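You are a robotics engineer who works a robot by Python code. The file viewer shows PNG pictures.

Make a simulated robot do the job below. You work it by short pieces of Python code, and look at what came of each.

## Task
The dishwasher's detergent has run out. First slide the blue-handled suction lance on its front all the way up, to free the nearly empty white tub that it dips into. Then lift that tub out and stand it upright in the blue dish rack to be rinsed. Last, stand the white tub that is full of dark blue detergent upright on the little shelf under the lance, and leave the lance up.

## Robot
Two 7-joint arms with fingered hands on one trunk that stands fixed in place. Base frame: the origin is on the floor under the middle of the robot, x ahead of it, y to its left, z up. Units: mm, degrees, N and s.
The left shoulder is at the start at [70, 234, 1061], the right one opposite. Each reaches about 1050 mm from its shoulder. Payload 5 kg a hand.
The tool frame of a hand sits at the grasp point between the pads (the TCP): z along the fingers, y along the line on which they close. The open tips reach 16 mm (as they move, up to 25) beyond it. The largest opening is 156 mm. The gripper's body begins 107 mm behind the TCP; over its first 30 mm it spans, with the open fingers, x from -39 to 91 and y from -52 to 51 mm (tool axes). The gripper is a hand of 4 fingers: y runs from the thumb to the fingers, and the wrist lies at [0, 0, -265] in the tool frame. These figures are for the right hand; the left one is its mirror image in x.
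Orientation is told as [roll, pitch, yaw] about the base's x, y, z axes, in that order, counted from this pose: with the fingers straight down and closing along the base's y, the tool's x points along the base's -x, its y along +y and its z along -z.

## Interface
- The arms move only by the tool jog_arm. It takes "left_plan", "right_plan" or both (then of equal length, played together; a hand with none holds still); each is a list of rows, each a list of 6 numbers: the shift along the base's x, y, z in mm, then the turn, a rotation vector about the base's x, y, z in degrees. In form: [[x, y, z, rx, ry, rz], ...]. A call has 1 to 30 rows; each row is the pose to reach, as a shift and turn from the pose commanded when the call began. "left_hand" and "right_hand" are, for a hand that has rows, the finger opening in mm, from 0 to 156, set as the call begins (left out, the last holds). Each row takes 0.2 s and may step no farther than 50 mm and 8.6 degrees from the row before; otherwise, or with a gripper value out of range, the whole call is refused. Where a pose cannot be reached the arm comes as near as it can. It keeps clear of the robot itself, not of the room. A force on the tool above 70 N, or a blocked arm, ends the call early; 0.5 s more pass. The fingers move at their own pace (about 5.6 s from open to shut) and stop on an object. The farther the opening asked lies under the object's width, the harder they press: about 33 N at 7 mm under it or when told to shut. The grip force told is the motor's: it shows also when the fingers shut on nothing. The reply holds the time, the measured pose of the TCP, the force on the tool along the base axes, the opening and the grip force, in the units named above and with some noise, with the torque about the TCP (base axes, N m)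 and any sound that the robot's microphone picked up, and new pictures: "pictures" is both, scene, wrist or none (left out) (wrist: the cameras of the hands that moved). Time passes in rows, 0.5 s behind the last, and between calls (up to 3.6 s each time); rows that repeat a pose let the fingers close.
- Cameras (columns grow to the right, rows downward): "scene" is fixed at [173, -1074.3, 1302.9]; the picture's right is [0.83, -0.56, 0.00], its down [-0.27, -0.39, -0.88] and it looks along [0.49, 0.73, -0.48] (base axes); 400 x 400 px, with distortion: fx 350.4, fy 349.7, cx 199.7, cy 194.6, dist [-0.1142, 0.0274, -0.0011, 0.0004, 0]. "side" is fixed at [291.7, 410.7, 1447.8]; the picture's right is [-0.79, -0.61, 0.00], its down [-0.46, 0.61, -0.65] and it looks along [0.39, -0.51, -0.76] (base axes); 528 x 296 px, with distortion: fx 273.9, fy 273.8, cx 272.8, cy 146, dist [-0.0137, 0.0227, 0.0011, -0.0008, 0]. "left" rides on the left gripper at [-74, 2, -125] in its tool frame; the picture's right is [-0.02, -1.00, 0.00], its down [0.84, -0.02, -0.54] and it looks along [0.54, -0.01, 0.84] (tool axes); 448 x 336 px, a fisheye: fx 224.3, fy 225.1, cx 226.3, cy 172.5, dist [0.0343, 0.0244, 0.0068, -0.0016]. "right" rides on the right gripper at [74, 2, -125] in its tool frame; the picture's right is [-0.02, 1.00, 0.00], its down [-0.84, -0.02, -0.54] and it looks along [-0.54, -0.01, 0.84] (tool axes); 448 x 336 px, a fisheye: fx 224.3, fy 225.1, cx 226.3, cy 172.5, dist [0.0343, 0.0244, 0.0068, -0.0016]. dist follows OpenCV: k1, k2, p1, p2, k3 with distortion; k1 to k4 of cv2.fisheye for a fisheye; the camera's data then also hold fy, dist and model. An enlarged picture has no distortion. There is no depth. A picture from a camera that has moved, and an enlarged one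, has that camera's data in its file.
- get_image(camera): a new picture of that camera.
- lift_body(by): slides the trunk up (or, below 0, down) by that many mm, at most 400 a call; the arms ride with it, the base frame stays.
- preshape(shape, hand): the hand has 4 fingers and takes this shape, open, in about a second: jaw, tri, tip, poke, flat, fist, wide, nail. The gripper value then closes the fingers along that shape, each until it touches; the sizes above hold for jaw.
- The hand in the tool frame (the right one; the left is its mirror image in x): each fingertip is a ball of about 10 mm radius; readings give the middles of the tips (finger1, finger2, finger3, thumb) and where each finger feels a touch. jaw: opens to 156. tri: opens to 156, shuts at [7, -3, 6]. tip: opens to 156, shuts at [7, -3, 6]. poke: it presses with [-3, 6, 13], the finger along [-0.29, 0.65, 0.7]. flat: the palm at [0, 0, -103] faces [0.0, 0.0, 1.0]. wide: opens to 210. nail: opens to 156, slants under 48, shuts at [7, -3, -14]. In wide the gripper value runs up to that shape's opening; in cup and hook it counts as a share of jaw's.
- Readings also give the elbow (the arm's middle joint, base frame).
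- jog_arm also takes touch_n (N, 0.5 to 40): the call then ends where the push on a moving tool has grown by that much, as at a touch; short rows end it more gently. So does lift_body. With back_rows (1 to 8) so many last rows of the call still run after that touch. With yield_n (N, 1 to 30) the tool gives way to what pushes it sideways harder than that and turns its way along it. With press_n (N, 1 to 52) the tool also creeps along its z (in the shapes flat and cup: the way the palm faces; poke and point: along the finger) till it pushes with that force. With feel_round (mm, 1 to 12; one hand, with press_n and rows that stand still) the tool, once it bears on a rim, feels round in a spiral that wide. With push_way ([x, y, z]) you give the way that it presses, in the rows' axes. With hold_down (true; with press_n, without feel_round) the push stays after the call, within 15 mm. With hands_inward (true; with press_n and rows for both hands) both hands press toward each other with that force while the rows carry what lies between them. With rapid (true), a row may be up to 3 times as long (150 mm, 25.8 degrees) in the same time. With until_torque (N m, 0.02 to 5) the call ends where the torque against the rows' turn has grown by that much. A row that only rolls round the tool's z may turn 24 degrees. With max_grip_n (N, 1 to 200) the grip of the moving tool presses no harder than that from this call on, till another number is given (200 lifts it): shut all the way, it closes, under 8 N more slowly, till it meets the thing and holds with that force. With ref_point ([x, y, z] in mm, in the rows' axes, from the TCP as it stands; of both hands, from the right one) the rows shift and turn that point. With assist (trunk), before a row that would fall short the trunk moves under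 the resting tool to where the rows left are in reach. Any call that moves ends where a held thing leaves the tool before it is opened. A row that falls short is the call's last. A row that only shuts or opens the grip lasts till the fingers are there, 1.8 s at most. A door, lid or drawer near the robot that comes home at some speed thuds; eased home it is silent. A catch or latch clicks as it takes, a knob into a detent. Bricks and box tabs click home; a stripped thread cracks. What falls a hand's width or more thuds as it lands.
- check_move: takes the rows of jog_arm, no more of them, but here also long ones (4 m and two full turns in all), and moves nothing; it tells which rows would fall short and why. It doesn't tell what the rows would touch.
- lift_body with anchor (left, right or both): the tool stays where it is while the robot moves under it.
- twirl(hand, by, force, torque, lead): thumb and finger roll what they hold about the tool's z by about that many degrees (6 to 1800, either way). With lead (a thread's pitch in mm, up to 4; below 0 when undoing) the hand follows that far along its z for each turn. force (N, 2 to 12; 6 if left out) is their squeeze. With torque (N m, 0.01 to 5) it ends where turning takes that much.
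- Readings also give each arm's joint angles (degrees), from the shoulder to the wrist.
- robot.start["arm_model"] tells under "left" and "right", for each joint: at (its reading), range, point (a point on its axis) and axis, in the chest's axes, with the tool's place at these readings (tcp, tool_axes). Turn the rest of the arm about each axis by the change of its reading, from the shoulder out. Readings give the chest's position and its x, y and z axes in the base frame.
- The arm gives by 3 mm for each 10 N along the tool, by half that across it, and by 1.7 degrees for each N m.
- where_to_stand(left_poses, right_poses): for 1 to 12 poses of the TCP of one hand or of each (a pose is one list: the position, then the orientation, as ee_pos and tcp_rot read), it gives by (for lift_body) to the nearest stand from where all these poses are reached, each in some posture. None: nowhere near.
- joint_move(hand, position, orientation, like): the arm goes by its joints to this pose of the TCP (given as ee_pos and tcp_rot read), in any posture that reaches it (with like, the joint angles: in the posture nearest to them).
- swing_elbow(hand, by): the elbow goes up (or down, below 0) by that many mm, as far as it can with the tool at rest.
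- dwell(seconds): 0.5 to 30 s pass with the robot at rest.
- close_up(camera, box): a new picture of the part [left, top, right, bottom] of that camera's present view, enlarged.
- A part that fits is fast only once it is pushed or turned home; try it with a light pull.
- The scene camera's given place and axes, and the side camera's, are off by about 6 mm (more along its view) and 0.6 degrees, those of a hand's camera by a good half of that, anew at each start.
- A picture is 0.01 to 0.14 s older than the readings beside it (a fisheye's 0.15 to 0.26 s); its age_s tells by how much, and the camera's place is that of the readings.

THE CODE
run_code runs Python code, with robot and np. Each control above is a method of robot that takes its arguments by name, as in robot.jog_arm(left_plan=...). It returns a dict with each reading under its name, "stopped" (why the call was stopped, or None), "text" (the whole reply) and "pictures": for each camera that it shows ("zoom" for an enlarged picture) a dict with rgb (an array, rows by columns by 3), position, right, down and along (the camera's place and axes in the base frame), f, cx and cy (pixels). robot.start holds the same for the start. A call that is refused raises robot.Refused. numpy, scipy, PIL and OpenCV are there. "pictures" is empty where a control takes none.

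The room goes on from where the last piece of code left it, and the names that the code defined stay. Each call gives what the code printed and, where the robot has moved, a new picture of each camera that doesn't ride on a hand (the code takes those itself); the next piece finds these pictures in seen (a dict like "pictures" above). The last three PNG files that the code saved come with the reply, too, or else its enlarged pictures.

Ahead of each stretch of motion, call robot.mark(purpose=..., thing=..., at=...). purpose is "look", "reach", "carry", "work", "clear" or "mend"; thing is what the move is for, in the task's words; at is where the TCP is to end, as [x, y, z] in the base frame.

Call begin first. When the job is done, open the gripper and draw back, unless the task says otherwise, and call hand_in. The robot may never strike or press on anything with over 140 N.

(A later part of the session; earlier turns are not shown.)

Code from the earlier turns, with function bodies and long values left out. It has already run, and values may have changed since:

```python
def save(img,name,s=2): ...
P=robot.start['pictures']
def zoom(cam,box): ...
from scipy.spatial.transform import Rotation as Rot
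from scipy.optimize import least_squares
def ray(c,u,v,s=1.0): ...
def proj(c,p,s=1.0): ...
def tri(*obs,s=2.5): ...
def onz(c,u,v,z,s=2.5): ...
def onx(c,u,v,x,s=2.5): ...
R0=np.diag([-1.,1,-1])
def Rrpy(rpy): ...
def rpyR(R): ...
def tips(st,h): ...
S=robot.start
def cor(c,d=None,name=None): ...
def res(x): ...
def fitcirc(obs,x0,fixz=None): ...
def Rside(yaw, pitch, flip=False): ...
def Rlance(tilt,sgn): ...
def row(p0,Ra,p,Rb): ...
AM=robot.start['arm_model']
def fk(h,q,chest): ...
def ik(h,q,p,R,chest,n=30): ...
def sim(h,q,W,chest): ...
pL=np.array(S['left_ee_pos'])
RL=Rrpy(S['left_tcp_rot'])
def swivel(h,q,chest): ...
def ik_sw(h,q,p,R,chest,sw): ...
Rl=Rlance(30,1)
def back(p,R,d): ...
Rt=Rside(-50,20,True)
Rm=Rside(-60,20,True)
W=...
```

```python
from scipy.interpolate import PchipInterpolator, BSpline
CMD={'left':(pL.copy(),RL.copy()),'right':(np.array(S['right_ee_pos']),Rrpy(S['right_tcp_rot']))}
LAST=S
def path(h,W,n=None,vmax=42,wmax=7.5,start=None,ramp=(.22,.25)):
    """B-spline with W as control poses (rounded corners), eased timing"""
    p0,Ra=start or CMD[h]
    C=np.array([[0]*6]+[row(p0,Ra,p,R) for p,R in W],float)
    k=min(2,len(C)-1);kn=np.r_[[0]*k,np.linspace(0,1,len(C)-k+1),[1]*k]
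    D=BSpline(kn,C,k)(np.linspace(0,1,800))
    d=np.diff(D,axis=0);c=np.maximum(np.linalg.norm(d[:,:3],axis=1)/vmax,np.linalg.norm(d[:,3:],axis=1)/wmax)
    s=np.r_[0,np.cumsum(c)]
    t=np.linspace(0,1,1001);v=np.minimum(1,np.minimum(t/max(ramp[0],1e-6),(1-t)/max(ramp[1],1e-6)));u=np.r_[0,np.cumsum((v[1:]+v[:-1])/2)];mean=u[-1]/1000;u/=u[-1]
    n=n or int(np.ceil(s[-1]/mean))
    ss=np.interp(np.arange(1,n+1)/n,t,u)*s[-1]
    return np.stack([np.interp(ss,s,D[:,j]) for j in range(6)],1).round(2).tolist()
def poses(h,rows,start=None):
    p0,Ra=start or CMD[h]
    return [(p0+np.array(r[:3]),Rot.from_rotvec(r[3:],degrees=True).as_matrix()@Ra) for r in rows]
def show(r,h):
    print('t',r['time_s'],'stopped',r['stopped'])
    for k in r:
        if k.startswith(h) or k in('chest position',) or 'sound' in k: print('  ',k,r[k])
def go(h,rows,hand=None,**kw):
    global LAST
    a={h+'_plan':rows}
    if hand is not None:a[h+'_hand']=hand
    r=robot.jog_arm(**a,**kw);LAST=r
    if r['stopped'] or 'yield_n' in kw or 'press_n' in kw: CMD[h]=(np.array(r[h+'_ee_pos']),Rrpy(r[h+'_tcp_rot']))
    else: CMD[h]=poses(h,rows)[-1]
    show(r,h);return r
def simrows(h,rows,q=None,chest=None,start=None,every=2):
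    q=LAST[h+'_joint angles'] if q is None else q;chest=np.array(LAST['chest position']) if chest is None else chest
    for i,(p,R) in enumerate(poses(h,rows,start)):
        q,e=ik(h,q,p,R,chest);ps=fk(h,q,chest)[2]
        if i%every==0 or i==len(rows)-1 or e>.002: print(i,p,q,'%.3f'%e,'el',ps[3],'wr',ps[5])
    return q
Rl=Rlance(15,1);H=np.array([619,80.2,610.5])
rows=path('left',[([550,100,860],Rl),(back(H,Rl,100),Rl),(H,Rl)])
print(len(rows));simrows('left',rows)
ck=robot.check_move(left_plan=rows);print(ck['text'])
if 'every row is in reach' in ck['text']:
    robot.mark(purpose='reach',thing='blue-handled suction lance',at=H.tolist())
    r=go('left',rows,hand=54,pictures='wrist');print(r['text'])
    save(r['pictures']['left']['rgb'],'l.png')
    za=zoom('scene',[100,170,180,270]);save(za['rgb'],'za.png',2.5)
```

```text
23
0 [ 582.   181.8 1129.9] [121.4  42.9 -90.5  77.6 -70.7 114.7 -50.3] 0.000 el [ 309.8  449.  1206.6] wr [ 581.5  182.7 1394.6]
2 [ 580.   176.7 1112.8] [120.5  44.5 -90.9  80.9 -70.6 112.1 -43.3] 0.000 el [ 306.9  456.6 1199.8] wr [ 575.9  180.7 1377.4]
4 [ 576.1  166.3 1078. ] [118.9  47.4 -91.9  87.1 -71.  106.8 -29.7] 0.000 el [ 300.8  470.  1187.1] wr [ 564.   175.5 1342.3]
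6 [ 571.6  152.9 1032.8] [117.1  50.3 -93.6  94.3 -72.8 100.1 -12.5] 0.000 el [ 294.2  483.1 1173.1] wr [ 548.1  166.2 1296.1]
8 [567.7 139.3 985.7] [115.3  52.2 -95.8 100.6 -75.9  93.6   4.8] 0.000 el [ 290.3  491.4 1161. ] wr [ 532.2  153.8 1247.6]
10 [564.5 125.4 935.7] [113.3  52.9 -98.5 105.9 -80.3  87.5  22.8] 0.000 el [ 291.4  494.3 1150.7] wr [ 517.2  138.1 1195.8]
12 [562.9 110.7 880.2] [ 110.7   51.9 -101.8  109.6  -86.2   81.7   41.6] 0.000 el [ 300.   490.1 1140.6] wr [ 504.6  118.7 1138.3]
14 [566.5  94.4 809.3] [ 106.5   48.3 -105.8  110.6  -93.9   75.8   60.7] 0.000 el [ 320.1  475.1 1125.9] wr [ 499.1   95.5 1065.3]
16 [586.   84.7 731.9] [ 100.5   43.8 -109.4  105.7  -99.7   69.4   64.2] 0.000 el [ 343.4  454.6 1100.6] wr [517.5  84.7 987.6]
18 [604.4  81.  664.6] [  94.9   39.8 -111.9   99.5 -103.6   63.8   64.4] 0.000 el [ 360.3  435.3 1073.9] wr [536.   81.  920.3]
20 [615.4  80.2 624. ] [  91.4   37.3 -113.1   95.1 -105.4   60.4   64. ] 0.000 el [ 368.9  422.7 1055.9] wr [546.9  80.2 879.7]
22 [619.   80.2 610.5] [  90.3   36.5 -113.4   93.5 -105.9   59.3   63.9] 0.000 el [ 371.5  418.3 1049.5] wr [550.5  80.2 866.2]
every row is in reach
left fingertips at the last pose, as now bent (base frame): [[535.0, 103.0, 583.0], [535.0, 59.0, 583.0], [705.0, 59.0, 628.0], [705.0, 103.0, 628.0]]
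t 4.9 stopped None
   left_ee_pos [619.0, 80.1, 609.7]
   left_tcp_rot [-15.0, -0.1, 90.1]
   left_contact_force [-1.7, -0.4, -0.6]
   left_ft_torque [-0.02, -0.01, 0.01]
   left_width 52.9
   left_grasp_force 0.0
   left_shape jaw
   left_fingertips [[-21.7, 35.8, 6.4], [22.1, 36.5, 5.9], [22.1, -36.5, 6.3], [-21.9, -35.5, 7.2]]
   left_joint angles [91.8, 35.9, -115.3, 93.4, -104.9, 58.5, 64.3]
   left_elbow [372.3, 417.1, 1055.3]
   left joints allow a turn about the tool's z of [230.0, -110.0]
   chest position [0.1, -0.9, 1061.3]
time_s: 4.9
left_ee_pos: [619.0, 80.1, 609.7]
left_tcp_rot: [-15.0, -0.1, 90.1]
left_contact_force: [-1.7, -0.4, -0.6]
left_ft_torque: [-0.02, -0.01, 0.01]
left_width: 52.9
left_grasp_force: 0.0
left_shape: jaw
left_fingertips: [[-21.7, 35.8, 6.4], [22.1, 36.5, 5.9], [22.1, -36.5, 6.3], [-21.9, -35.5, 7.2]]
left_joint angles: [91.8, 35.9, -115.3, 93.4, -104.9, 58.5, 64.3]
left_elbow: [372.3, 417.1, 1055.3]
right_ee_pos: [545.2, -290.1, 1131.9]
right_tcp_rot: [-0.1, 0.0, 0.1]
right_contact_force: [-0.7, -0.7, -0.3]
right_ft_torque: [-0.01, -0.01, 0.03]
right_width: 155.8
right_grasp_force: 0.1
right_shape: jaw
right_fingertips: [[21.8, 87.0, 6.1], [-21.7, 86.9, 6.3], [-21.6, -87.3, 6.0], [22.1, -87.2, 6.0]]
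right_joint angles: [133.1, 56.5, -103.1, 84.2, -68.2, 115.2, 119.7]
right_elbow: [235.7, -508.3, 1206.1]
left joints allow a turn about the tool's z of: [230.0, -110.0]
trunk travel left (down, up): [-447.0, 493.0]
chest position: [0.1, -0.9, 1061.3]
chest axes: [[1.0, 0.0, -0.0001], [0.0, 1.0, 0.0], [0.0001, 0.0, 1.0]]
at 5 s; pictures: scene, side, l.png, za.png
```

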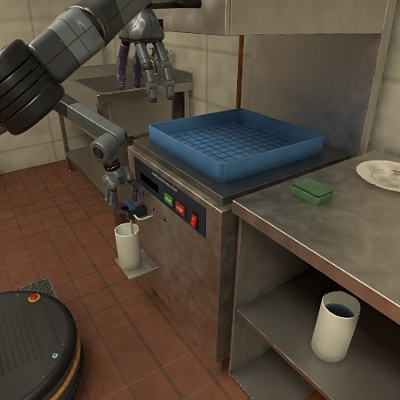

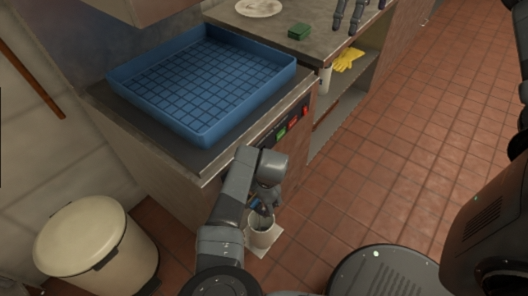

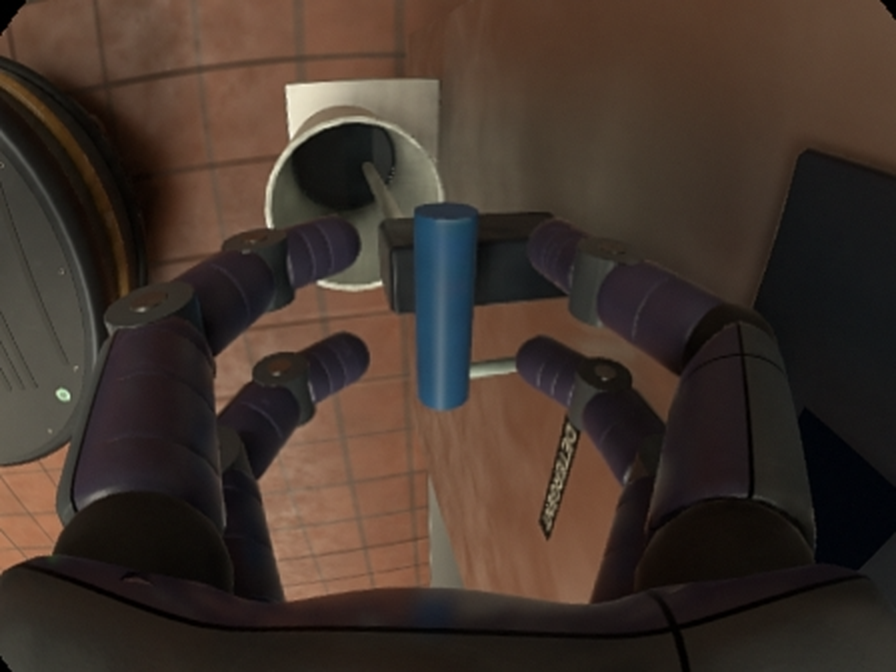

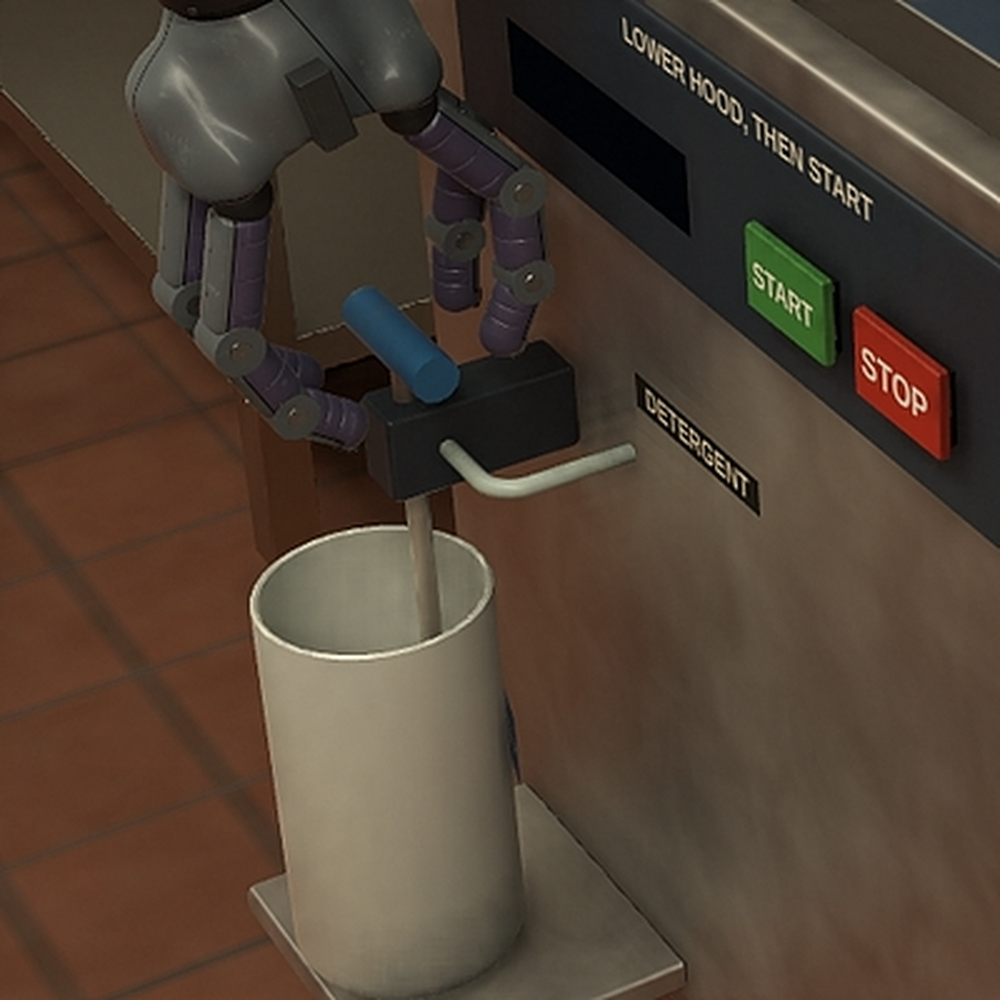

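```python
robot.mark(purpose='reach',thing='blue-handled suction lance',at=H.tolist())
r=go('left',[[0]*6],hand=8,pictures='wrist');print(r['text'][:900])
save(r['pictures']['left']['rgb'],'l.png')
za=zoom('scene',[100,170,180,270]);save(za['rgb'],'za.png',2)
```

```text
t 6.4 stopped None
   left_ee_pos [621.2, 81.3, 607.2]
   left_tcp_rot [-15.1, -0.1, 90.0]
   left_contact_force [7.6, -0.6, 0.5]
   left_mean force [1.87, -0.22, -0.12]
   left_ft_torque [-0.05, 0.07, -0.11]
   left_width 11.7
   left_grasp_force 0.4
   left_shape jaw
   left_fingertips [[-22.4, 4.3, -0.3], [21.8, 6.5, 1.3], [22.5, -7.3, 1.9], [-22.3, -9.0, 2.9]]
   left_joint angles [91.6, 35.9, -115.3, 92.9, -104.9, 58.1, 63.8]
   left_elbow [371.4, 415.1, 1054.7]
   left joints allow a turn about the tool's z of [230.0, -110.0]
   chest position [0.9, -0.1, 1058.8]
time_s: 6.4
left_ee_pos: [621.2, 81.3, 607.2]
left_tcp_rot: [-15.1, -0.1, 90.0]
left_contact_force: [7.6, -0.6, 0.5]
left_mean force: [1.87, -0.22, -0.12]
left_ft_torque: [-0.05, 0.07, -0.11]
left_width: 11.7
left_grasp_force: 0.4
left_shape: jaw
left_fingertips: [[-22.4, 4.3, -0.3], [21.8, 6.5, 1.3], [22.5, -7.3, 1.9], [-22.3, -9.0, 2.9]]
left_joint angles: [91.6, 35.9, -115.3, 92.9, -104.9, 58.1, 63.8]
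left_elbow: [371.4, 415.1, 1054.7]
right_ee_pos: [545.8, -290.3, 1131.2]
right_tcp_rot: [-0.1, 0.1, 0.0]
right_contact_force: [-0.9, -0.1, -0.9]
right_mean force: [0.15, 0.08, 0.06]
right_ft_torque: [0.0, 0.02, 0.0]
right_width: 155.8
right_grasp_force: 0.0
right_shape: jaw
right_fingertips: [[21.8, 87.0, 6.1], [-21.7, 86.9, 6.3], [-21.6, -87.3, 6.0], [22.1, -87.2, 6.0]]
right_joint angles: [133.1, 56.5, -103.1, 84.1, -68.2, 115.2, 119.7]
right_elbow: [235.2, -513.3, 1206.8]
left joints
at 6 s; pictures: scene, side, l.png, za.png
```

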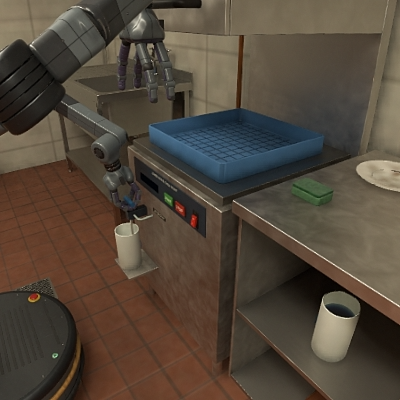

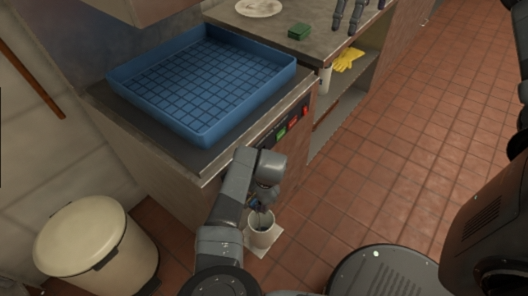

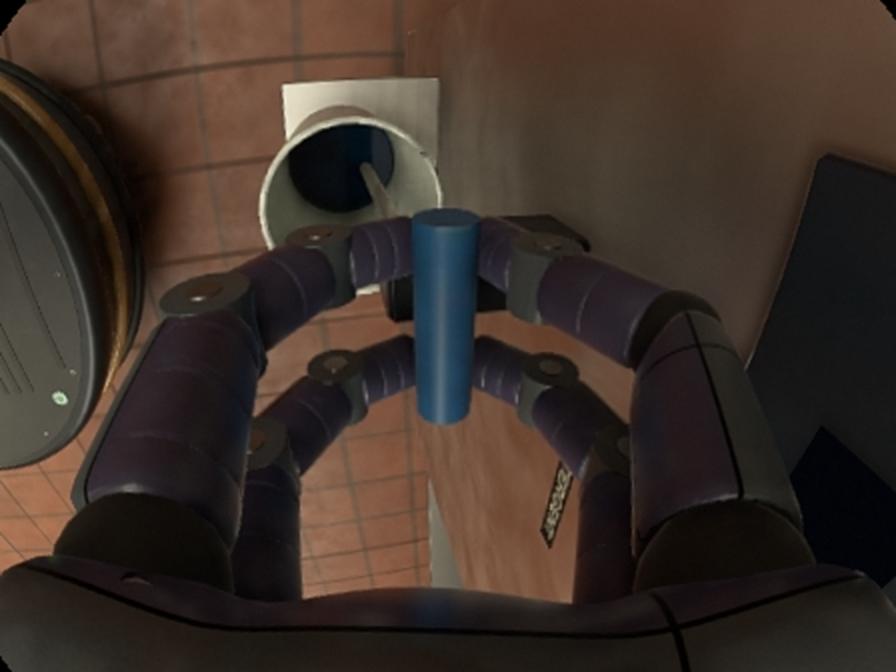

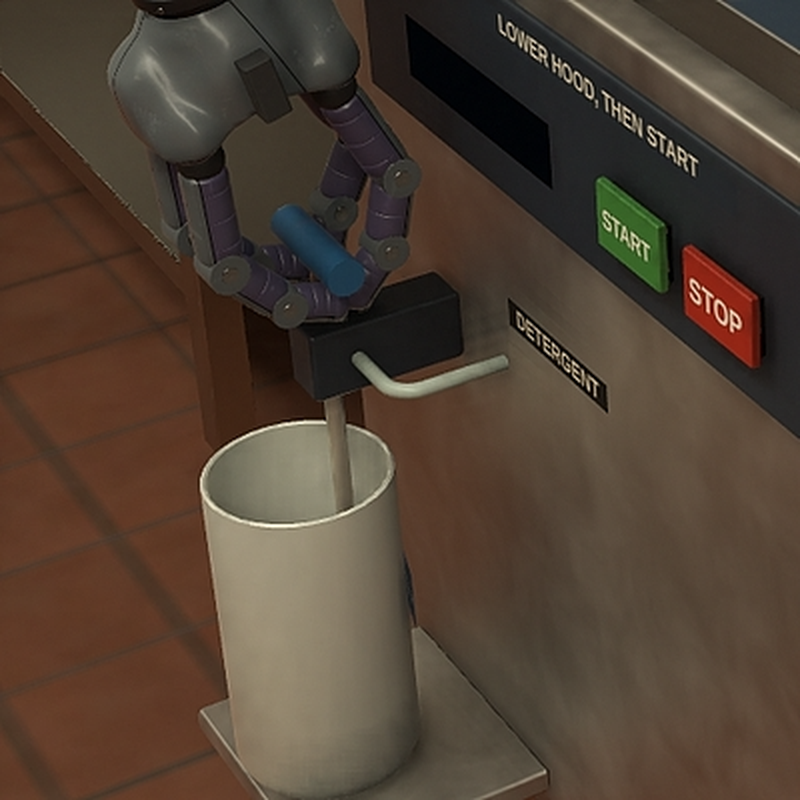

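```python
print(r['text'][900:])
robot.mark(purpose='work',thing='blue-handled suction lance',at=[620,80,805])
rows=path('left',[(H+[1.5,0,135],Rl)],n=9)
r=go('left',rows,pictures='wrist');print(r['text'][800:])
save(r['pictures']['left']['rgb'],'l.png')
za=zoom('scene',[90,150,190,270]);save(za['rgb'],'za.png',2)
```

```text
allow a turn about the tool's z of: [230.0, -110.0]
trunk travel left (down, up): [-447.0, 493.0]
chest position: [0.9, -0.1, 1058.8]
chest axes: [[1.0, -0.0001, -0.0011], [0.0001, 1.0, 0.0], [0.0011, 0.0, 1.0]]
t 8.7 stopped None
   left_ee_pos [620.0, 80.4, 744.5]
   left_tcp_rot [-14.9, -0.1, 90.0]
   left_contact_force [2.9, -0.2, -5.8]
   left_ft_torque [0.01, 0.01, -0.02]
   left_width 9.5
   left_grasp_force 6.7
   left_shape jaw
   left_fingertips [[-22.0, 12.9, 6.2], [22.0, 14.3, 5.8], [21.9, -14.3, 6.6], [-21.9, -14.9, 5.9]]
   left_touch [[-22.0, 6.7, 1.6], [23.1, 6.7, 1.3], [22.8, -7.1, 1.4], [-23.1, -10.4, 0.1]]
   left_joint angles [102.0, 40.7, -109.8, 99.5, -96.2, 69.1, 60.3]
   left_elbow [354.0, 439.4, 1107.0]
   left joints allow a turn about the tool's z of [230.0, -110.0]
   chest position [1.4, 0.4, 1059.6]
]]
right_joint angles: [133.2, 56.5, -103.1, 84.1, -68.2, 115.3, 119.7]
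right_elbow: [235.2, -513.3, 1206.8]
left joints allow a turn about the tool's z of: [230.0, -110.0]
trunk travel left (down, up): [-447.0, 493.0]
chest position: [1.4, 0.4, 1059.6]
chest axes: [[1.0, 0.0, -0.0008], [0.0, 1.0, 0.0], [0.0008, 0.0, 1.0]]
at 9 s; pictures: scene, side, l.png, za.png
```

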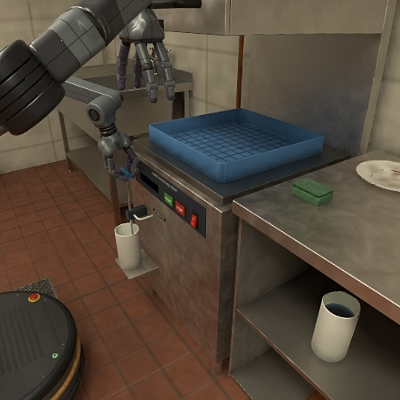

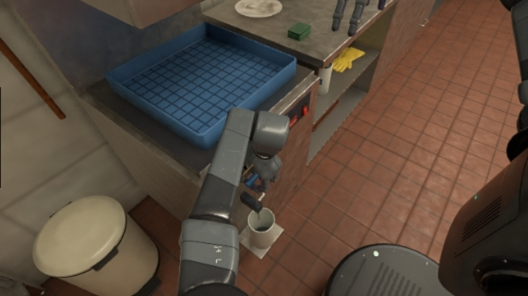

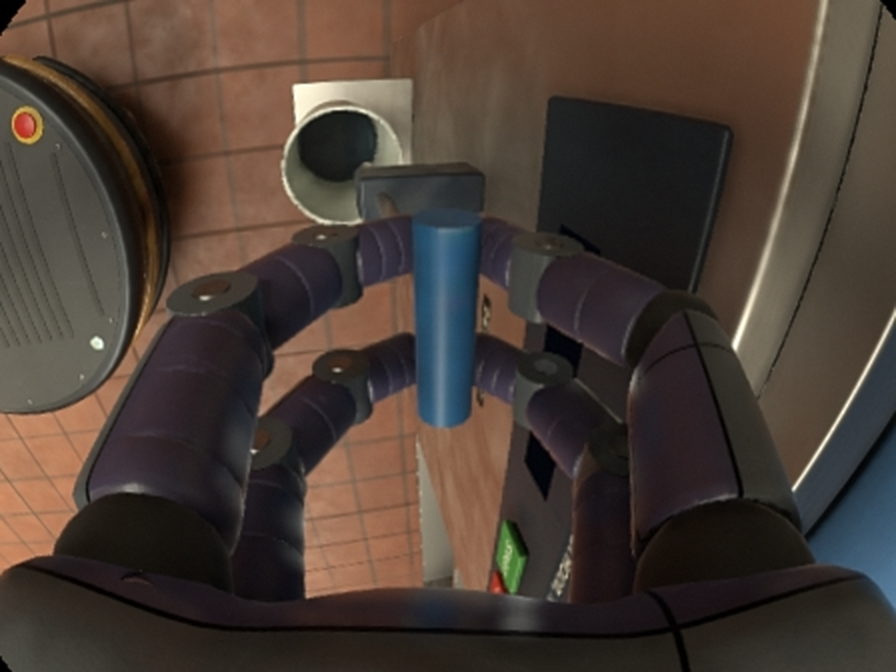

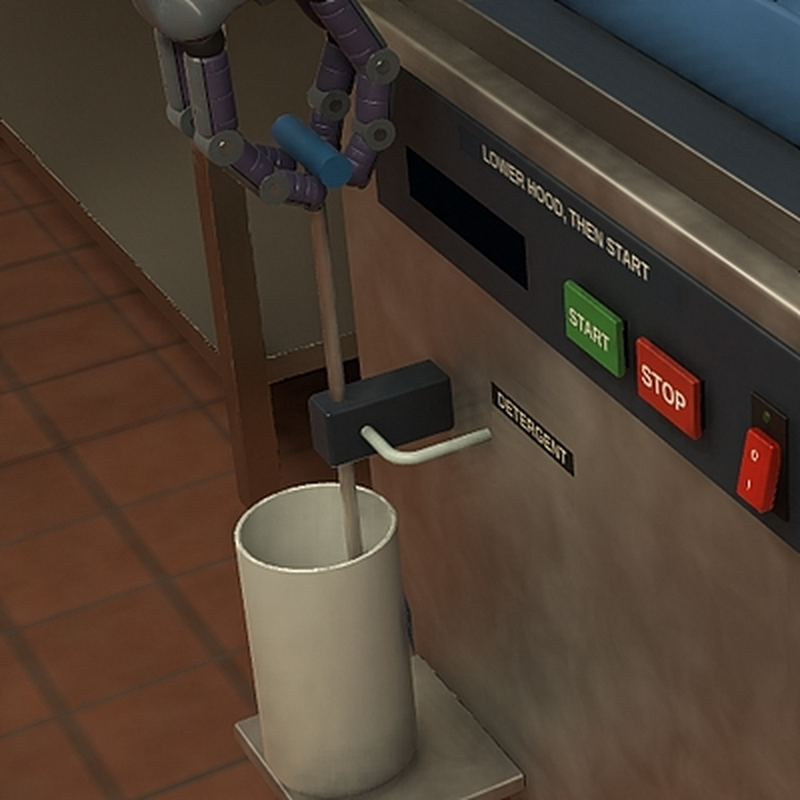

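```python
robot.mark(purpose='work',thing='blue-handled suction lance',at=[621,80,805])
rows=[[min(1,i*.3),0,5*i,0,0,0] for i in range(1,21)]
r=go('left',rows,touch_n=8,pictures='wrist');print(r['text'][:200], r['text'][-300:])
za=zoom('scene',[90,140,190,260]);save(za['rgb'],'za.png',2.5)
```

```text
t 12.2 stopped stopped in row 15 (left hand): the force on the tool changed by as much as was asked; the commanded pose now lies on the row's line, as far along as the tool got
   left_ee_pos [624.3, 79.9, 809.9]
   left_tcp_rot [-15.1, 0.0, 90.0]
   left_contact_force [1.4, 1.9, -6.3]
   left_ft_torque [-0.03, 0.0, 0.0]
   left_width 7.5
   left_grasp_force 1.8
   left_shape jaw
   left_fingertips [[-22.1, 14.5, 6.4], [22.1, 13.6, 7.1], [21.9, -13.5, 5.7], [-22.2, -12.8, 6.1]]
   left_touch [[-21.4, 7.8, 1.4], [21.6, 9.0, 0.9], [22.2, -6.9, 1.2], [-22.2, -7.9, -0.2]]
   left_joint angles [106.3, 41.7, -106.7, 99.8, -91.9, 74.1, 58.2]
   left_elbow [346.1, 444.2, 1132.1]
   left joints allow a turn about the tool's z of [230.0, -110.0]
   chest position [1.7, 1.0, 1061.7]
time_s: 12.2
left_ee_pos: [624.3, 79.9, 809.9]
left_tcp_rot: [-15.1, 0.0, 90.0]
left_contact_force: [1.4, 1.9, -6.3]
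left_ft_torque: [-0.03, 0.0, 0.0]
left_width: 7.5
left_grasp_force: 1.8
left_shape: l left (down, up): [-446.0, 494.0]
chest position: [1.7, 1.0, 1061.7]
chest axes: [[1.0, 0.0, -0.001], [0.0, 1.0, 0.0], [0.001, 0.0, 1.0]]
stopped in row 15 (left hand): the force on the tool changed by as much as was asked; the commanded pose now lies on the row's line, as far along as the tool got
at 12 s; pictures: scene, side, za.png
```

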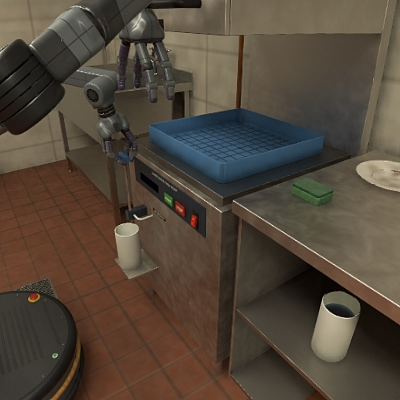

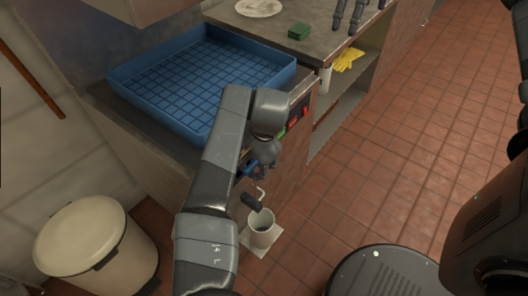

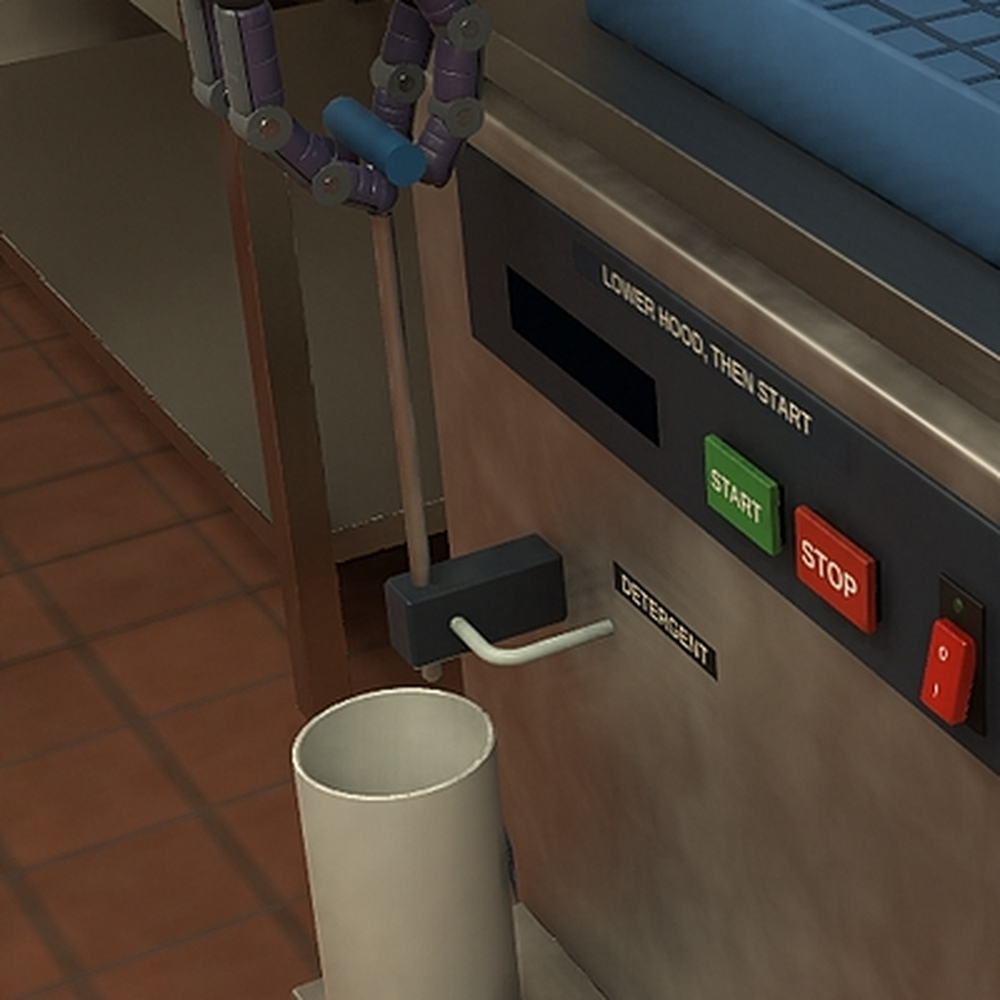

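```python
def ony(c,u,v,y,s=2.5):
    p,d=ray(c,u,v,s);return p+d*(y-p[1])/d[1]
c=cor(za,name='scene');print('handle end',ony(c,406,165,45.5),'tip',ony(c,431,681,80))
CMD['left']=(np.array([621.5,80.2,810.3]),Rl)
Rt=Rside(-50,20,True);Rm=Rside(-60,22,True);G=np.array([599.5,85.7,445])
A=(np.array([615,160,815.]),Rl)
rows1=[[0]*6]+path('left',[A],n=4)
rows2=path('left',[([560,175,790],Rside(-62,35,True)),([550,165,690],Rm),([535,168,540],Rm),(back(G,Rt,105),Rt),(G,Rt)],start=A,ramp=(.12,.25))
print(len(rows2))
q=simrows('left',rows1);q=simrows('left',rows2,q=q,start=A,every=1)
allp=poses('left',rows1)+poses('left',rows2,A)
print(robot.check_move(left_plan=[row(*CMD['left'],p,R) for p,R in allp][-30:])['text'])
for p,R in poses('left',rows2,A):
    T=p+np.array([[22,80,6],[-22,80,6],[22,-80,6],[-22,-80,6]])@R.T
    print(p,'tub d',np.hypot(T[:,0]-598.3,T[:,1]-87)-59.5,'z',T[:,2].min().round(),'xmax',T[:,0].max().round(),'rod',np.hypot(T[:,0]-619,T[:,1]-np.clip(T[:,1],45,115)).min().round())
```

```text
handle end [619.8  45.5 815.3] tip [618.1  80.  528.5]
22
0 [621.5  80.2 810.3] [ 106.2   41.6 -106.8  100.   -91.9   74.1   58.4] 0.000 el [ 346.4  444.6 1131.7] wr [ 553.    80.2 1066. ]
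2 [618.2 120.9 812.7] [ 107.    47.8 -107.5  102.7  -92.2   74.1   55. ] 0.000 el [ 322.3  473.8 1128.4] wr [ 549.7  120.9 1068.4]
4 [615. 160. 815.] [ 107.8   53.6 -108.1  104.7  -92.4   74.3   51.2] 0.000 el [ 297.1  498.8 1123.7] wr [ 546.5  160.  1070.7]
0 [613.7 160.3 814.4] [ 107.6   54.5 -107.9  105.1  -92.    73.4   51.3] 0.000 el [ 293.1  502.7 1121.4] wr [ 545.2  165.6 1070.1]
1 [610.  161.4 812.6] [ 106.7   57.4 -107.5  106.3  -90.6   70.8   51.3] 0.000 el [ 280.8  513.9 1114.2] wr [ 541.2  182.5 1067.4]
2 [603.8 163.  809.4] [ 105.    62.1 -106.9  108.1  -88.3   66.3   51. ] 0.000 el [ 259.8  530.3 1102.4] wr [ 533.9  209.5 1060.4]
3 [597.2 164.7 805.4] [ 102.9   67.  -106.5  109.9  -85.3   61.1   49.9] 0.000 el [ 235.7  545.7 1089.8] wr [ 524.8  238.1 1049.2]
4 [590.5 166.3 800.9] [ 100.4   71.7 -106.3  111.5  -81.8   55.5   48.1] 0.000 el [ 211.   558.4 1078. ] wr [ 514.6  265.5 1034.2]
5 [583.9 167.8 795.6] [  97.5   76.2 -106.6  112.9  -77.3   49.5   45. ] 0.000 el [ 186.3  568.3 1067.5] wr [ 503.4  291.3 1015.4]
6 [577.3 169.1 789.2] [  94.2   80.2 -107.2  114.2  -71.4   43.1   40.2] 0.000 el [ 162.7  575.5 1058.7] wr [491.1 315.1 992.6]
7 [570.7 170.3 781.4] [  90.2   83.6 -108.3  115.3  -63.3   36.5   32.8] 0.000 el [ 141.4  580.4 1051.7] wr [478.  336.3 965.5]
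8 [564.1 171.1 770.9] [  85.5   86.3 -110.   116.4  -51.2   29.7   20.8] 0.000 el [ 123.7  583.3 1046.4] wr [463.9 354.6 933.3]
9 [557.6 171.  754.2] [  79.6   87.8 -112.1  118.1  -31.7   23.2    0.4] 0.000 el [ 112.5  584.6 1041.7] wr [448.9 369.2 892. ]
10 [552.7 168.2 717.4] [  71.9   86.2 -113.6  119.7   -2.5   18.4  -32.2] 0.000 el [ 117.9  583.3 1032.8] wr [435.9 375.4 833.5]
11 [548.7 166.5 677.3] [  64.9   83.2 -112.1  119.    18.6   18.4  -55.7] 0.000 el [ 131.2  579.9 1020.1] wr [427.9 377.4 782.1]
12 [544.7 166.2 637.2] [  59.1   79.7 -110.4  116.1   29.6   20.3  -68.7] 0.000 el [ 145.5  574.8 1004.2] wr [422.3 378.6 737. ]
13 [540.8 166.8 597.1] [  54.7   76.  -109.4  112.1   35.6   22.4  -76. ] 0.000 el [159.  568.1 986.4] wr [417.8 379.2 696.2]
14 [537.4 166.9 556.9] [  49.8   72.1 -107.7  107.9   41.7   24.3  -83.2] 0.000 el [170.1 559.5 965.4] wr [410.8 377.5 655.2]
15 [535.5 165.2 516.7] [  43.    68.1 -103.7  104.2   51.1   25.6  -93. ] 0.000 el [175.6 548.7 939. ] wr [397.2 369.6 612.5]
16 [547.  149.2 484.6] [  36.7   62.5  -97.9  100.6   62.1   25.4 -103.4] 0.000 el [182.1 531.4 906.1] wr [393.2 343.9 576.7]
17 [564.9 127.2 467.7] [  35.4   57.5  -95.7   96.7   65.8   24.4 -106.6] 0.000 el [194.3 513.3 883.5] wr [406.9 319.1 558.7]
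18 [579.8 109.3 457. ] [  35.2   53.6  -94.6   93.4   67.4   23.5 -107.7] 0.000 el [204.7 497.9 868.3] wr [420.4 300.2 547.7]
19 [590.7  96.2 450.1] [  35.3   50.8  -94.2   90.9   68.    23.  -108. ] 0.000 el [212.6 486.2 858.5] wr [430.9 286.8 540.7]
20 [597.3  88.3 446.3] [  35.5   49.1  -94.    89.3   68.3   22.7 -107.9] 0.000 el [217.5 478.9 853.1] wr [437.4 278.9 536.8]
21 [599.5  85.7 445. ] [  35.6   48.6  -94.    88.8   68.3   22.6 -107.9] 0.000 el [219.2 476.4 851.4] wr [439.6 276.3 535.6]
every row is in reach
left fingertips at the last pose, as now bent (base frame): [[588.0, 78.0, 422.0], [597.0, 66.0, 463.0], [617.0, 84.0, 464.0], [608.0, 96.0, 422.0]]
[613.7 160.3 814.4] tub d [18.8 52.4 48.4 75.1] z 787.0 xmax 693.0 rod 78.0
[610.  161.4 812.6] tub d [19.9 52.6 47.5 74.8] z 784.0 xmax 689.0 rod 76.0
[603.8 163.  809.4] tub d [22.  53.2 46.4 74.6] z 780.0 xmax 684.0 rod 73.0
[597.2 164.7 805.4] tub d [24.8 54.1 46.  74.5] z 775.0 xmax 678.0 rod 72.0
[590.5 166.3 800.9] tub d [28.1 55.4 46.2 74.4] z 770.0 xmax 671.0 rod 71.0
[583.9 167.8 795.6] tub d [31.7 56.9 47.1 74.4] z 765.0 xmax 664.0 rod 72.0
[577.3 169.1 789.2] tub d [35.6 58.8 48.6 74.2] z 760.0 xmax 658.0 rod 73.0
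[570.7 170.3 781.4] tub d [39.7 61.  50.5 73.8] z 754.0 xmax 650.0 rod 76.0
[564.1 171.1 770.9] tub d [44.1 63.3 52.6 72.9] z 746.0 xmax 643.0 rod 79.0
[557.6 171.  754.2] tub d [48.6 65.6 54.1 71. ] z 731.0 xmax 636.0 rod 81.0
[552.7 168.2 717.4] tub d [52.2 66.4 52.3 66.6] z 695.0 xmax 630.0 rod 80.0
[548.7 166.5 677.3] tub d [55.7 68.3 50.7 63.9] z 655.0 xmax 625.0 rod 79.0
[544.7 166.2 637.2] tub d [59.6 71.5 50.  62.9] z 615.0 xmax 621.0 rod 79.0
[540.8 166.8 597.1] tub d [63.5 75.3 50.  63.1] z 574.0 xmax 617.0 rod 80.0
[537.4 166.9 556.9] tub d [65.8 77.6 50.8 64. ] z 534.0 xmax 613.0 rod 82.0
[535.5 165.2 516.7] tub d [64.  75.6 52.9 65.6] z 494.0 xmax 609.0 rod 84.0
[547.  149.2 484.6] tub d [46.3 56.7 43.7 54.3] z 462.0 xmax 618.0 rod 73.0
[564.9 127.2 467.7] tub d [29.7 37.3 29.3 37. ] z 445.0 xmax 635.0 rod 55.0
[579.8 109.3 457. ] tub d [22.  26.2 22.1 26.3] z 434.0 xmax 650.0 rod 47.0
[590.7  96.2 450.1] tub d [20.4 21.6 20.6 21.8] z 427.0 xmax 660.0 rod 47.0
[597.3  88.3 446.3] tub d [21.2 20.5 21.4 20.7] z 424.0 xmax 667.0 rod 46.0
[599.5  85.7 445. ] tub d [21.8 20.4 22.  20.6] z 422.0 xmax 669.0 rod 47.0
at 12 s; pictures: scene, side
```

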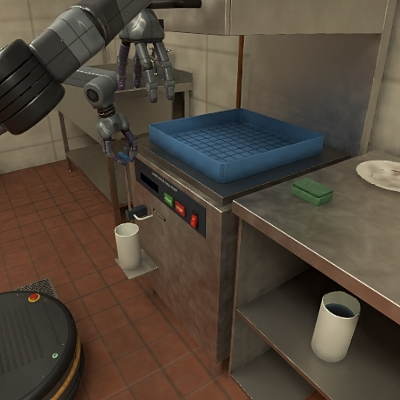

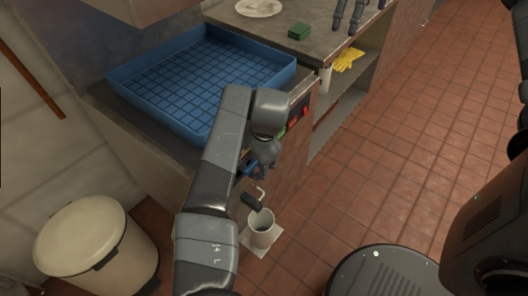

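```python
robot.mark(purpose='clear',thing='blue-handled suction lance',at=A[0].tolist())
r=go('left',rows1,hand=48)
za=zoom('scene',[90,140,190,260]);save(za['rgb'],'za.png',2.5)
print(CMD['left'][0])
```

```text
t 14.7 stopped None
   left_ee_pos [614.2, 162.5, 814.5]
   left_tcp_rot [-15.1, 0.0, 90.0]
   left_contact_force [-0.2, 0.3, 0.1]
   left_ft_torque [-0.01, 0.0, 0.03]
   left_width 47.9
   left_grasp_force 0.0
   left_shape jaw
   left_fingertips [[-22.1, 33.4, 5.6], [21.8, 33.1, 7.4], [22.3, -33.7, 5.6], [-22.2, -34.3, 6.0]]
   left_joint angles [107.0, 54.1, -107.0, 104.8, -92.9, 74.8, 50.8]
   left_elbow [292.8, 501.1, 1120.8]
   left joints allow a turn about the tool's z of [220.0, -120.0]
   chest position [0.1, -0.1, 1060.3]
[615. 160. 815.]
at 15 s; pictures: scene, side, za.png
```

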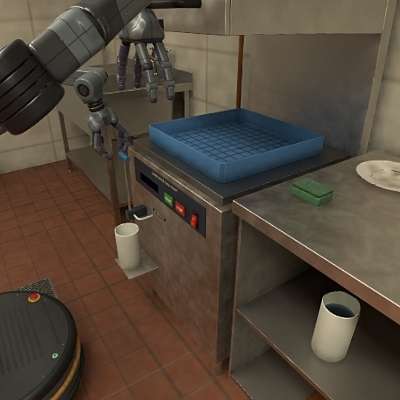

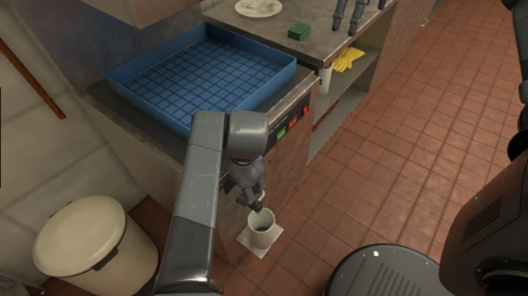

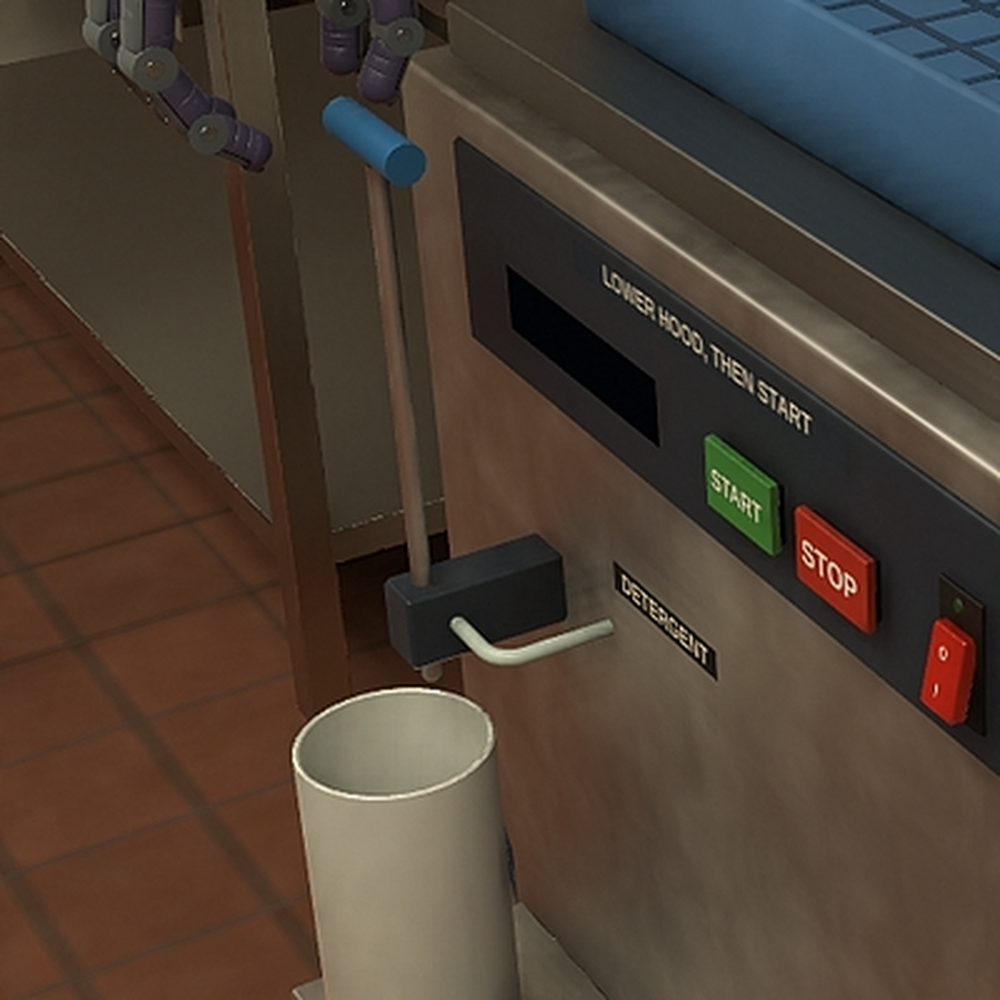

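```python
G=np.array([598,88,445.])
rows2=path('left',[([555,172,790],Rside(-62,35,True)),([552,163,690],Rm),([535,168,540],Rm),(back(G,Rt,105),Rt),(G,Rt)],ramp=(.1,.25),n=24)
ck=robot.check_move(left_plan=rows2);print(ck['text'])
if 'every row is in reach' in ck['text']:
    robot.mark(purpose='reach',thing='nearly empty white tub',at=G.tolist())
    r=go('left',rows2,hand=130,pictures='wrist')
    wl=r['pictures']['left'];save(wl['rgb'],'l.png')
    za=zoom('scene',[85,185,185,285]);save(za['rgb'],'za.png',2.5)
    zb=zoom('side',[200,170,320,280]);save(zb['rgb'],'zb.png',2)
```

```text
every row is in reach
left fingertips at the last pose, as now bent (base frame): [[571.0, 69.0, 422.0], [581.0, 57.0, 463.0], [632.0, 100.0, 464.0], [622.0, 112.0, 422.0]]
t 20.0 stopped None
   left_ee_pos [598.0, 89.0, 446.6]
   left_tcp_rot [0.3, 70.4, 130.1]
   left_contact_force [-0.2, -0.7, 0.3]
   left_ft_torque [-0.03, 0.02, 0.02]
   left_width 127.5
   left_grasp_force 0.1
   left_shape jaw
   left_fingertips [[-21.4, 73.5, 5.5], [22.5, 74.3, 6.3], [21.9, -74.9, 5.5], [-22.0, -75.2, 7.1]]
   left_joint angles [29.3, 48.9, -86.4, 88.3, 58.1, 20.7, -101.5]
   left_elbow [195.5, 477.0, 838.2]
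   left joints allow a turn about the tool's z of [140.0, -280.0]
   chest position [0.8, -0.6, 1057.4]
at 20 s; pictures: scene, side, l.png, za.png, zb.png
```

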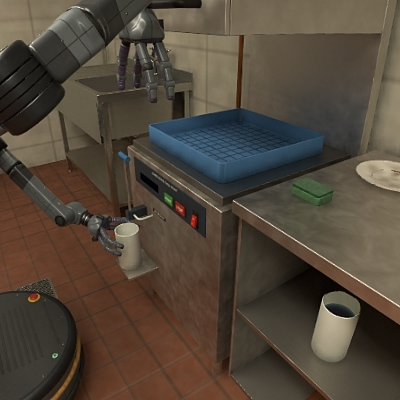

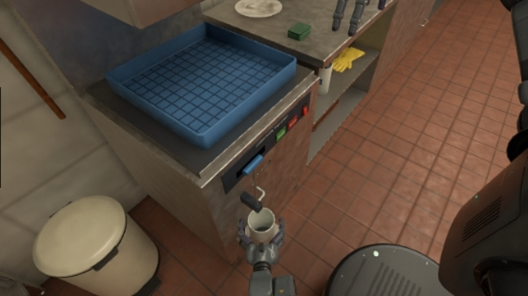

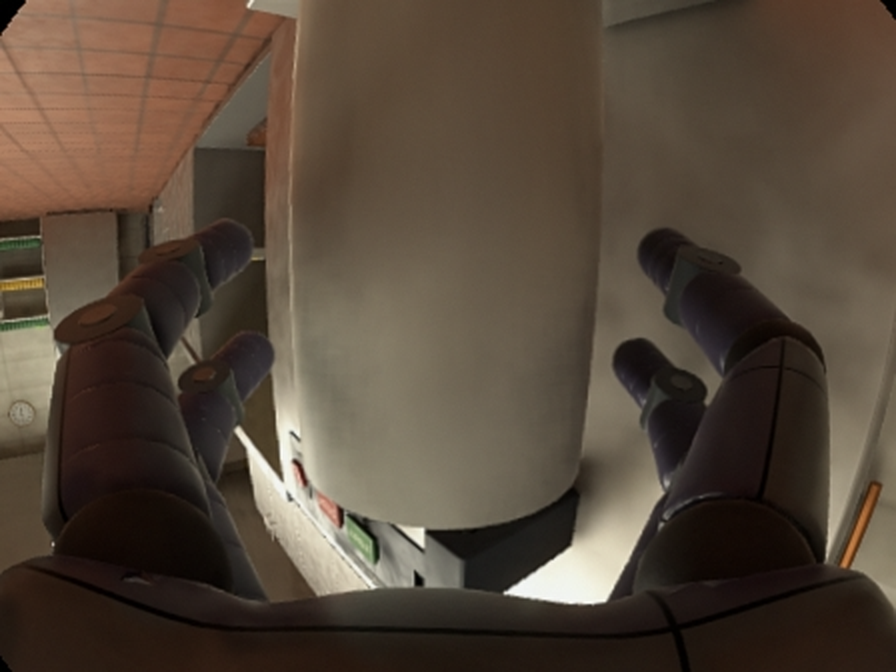

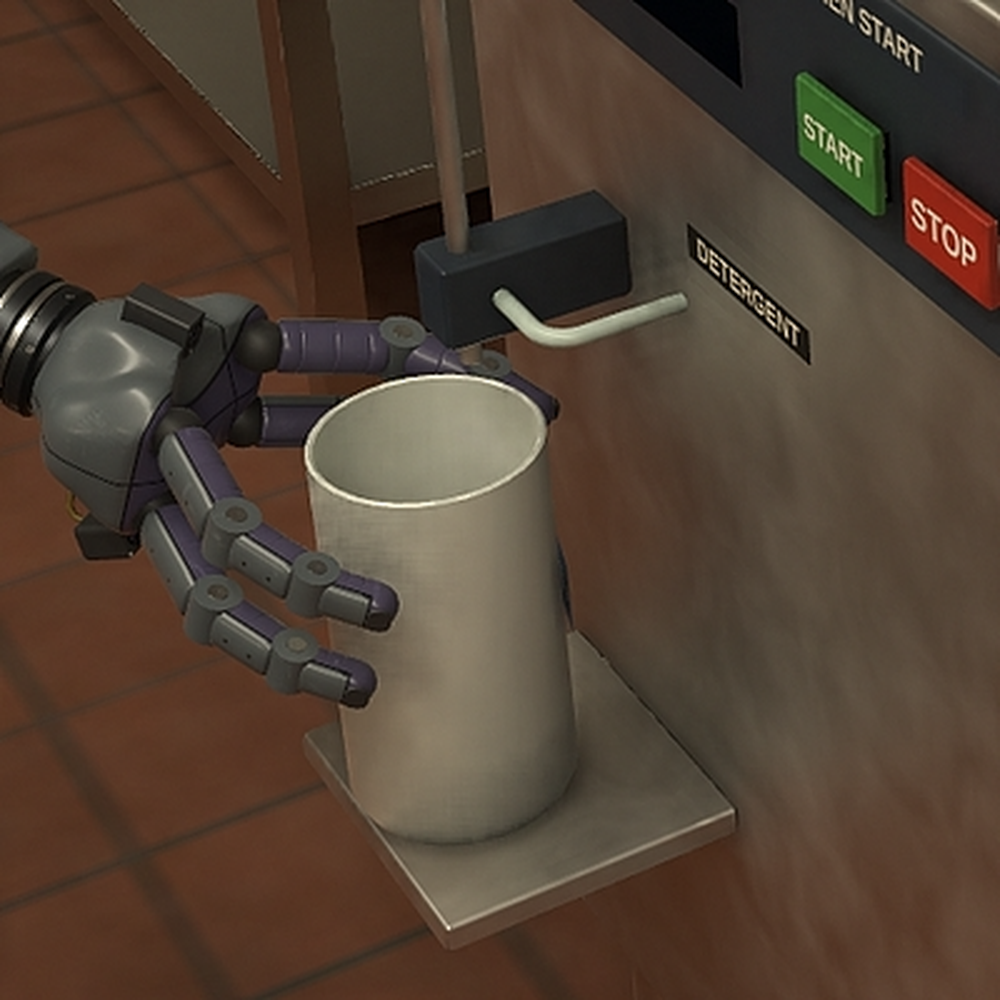

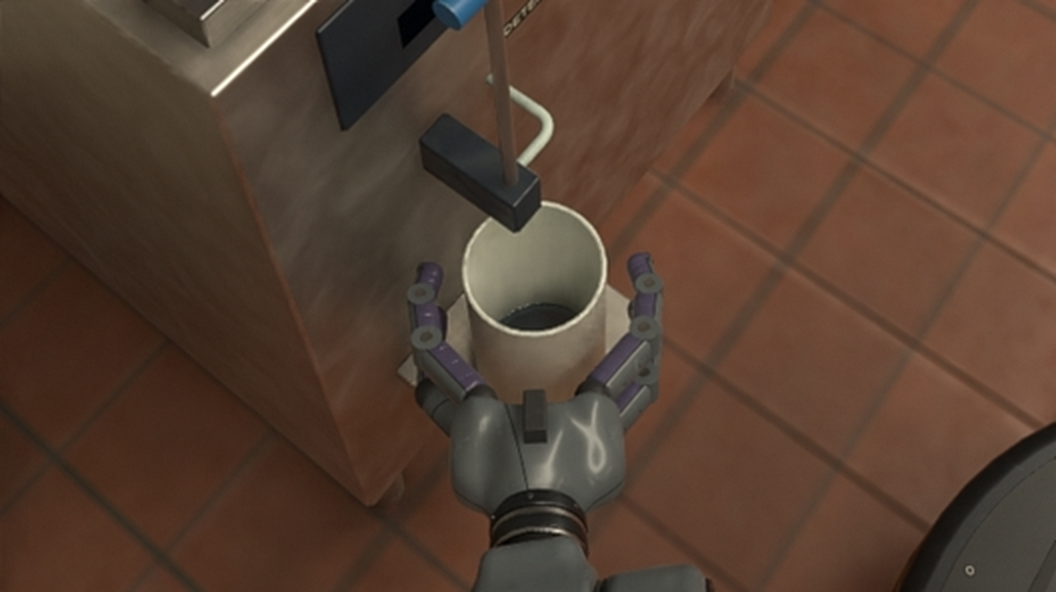

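```python
robot.mark(purpose='reach',thing='nearly empty white tub',at=G.tolist())
r=go('left',[[0]*6],hand=80,max_grip_n=20,pictures='wrist')
wl=r['pictures']['left'];save(wl['rgb'],'l.png')
za=zoom('scene',[85,185,185,285]);save(za['rgb'],'za.png',2.5)
zc=zoom('side',[90,0,330,170]);save(zc['rgb'],'zc.png',2.5)
```

```text
t 21.5 stopped None
   left_ee_pos [597.5, 89.2, 446.5]
   left_tcp_rot [0.5, 70.0, 130.1]
   left_contact_force [-1.2, -0.4, 0.3]
   left_mean force [-0.03, -0.19, 0.15]
   left_ft_torque [0.05, 0.09, 0.04]
   left_width 89.3
   left_grasp_force 19.8
   left_shape jaw
   left_fingertips [[-21.8, 52.4, 5.3], [21.9, 50.6, 6.2], [22.1, -55.3, 6.8], [-21.6, -57.2, 5.9]]
   left_touch [[-20.7, 46.8, 8.0], [21.7, 43.6, 3.9], [20.8, -48.9, 4.4], [-22.2, -50.3, 8.5]]
   left_joint angles [29.2, 49.0, -86.1, 88.6, 58.3, 20.3, -101.8]
   left_elbow [196.8, 477.6, 840.5]
   left joints allow a turn about the tool's z of [140.0, -280.0]
   chest position [0.7, -0.6, 1057.4]
at 22 s; pictures: scene, side, l.png, za.png, zc.png
```

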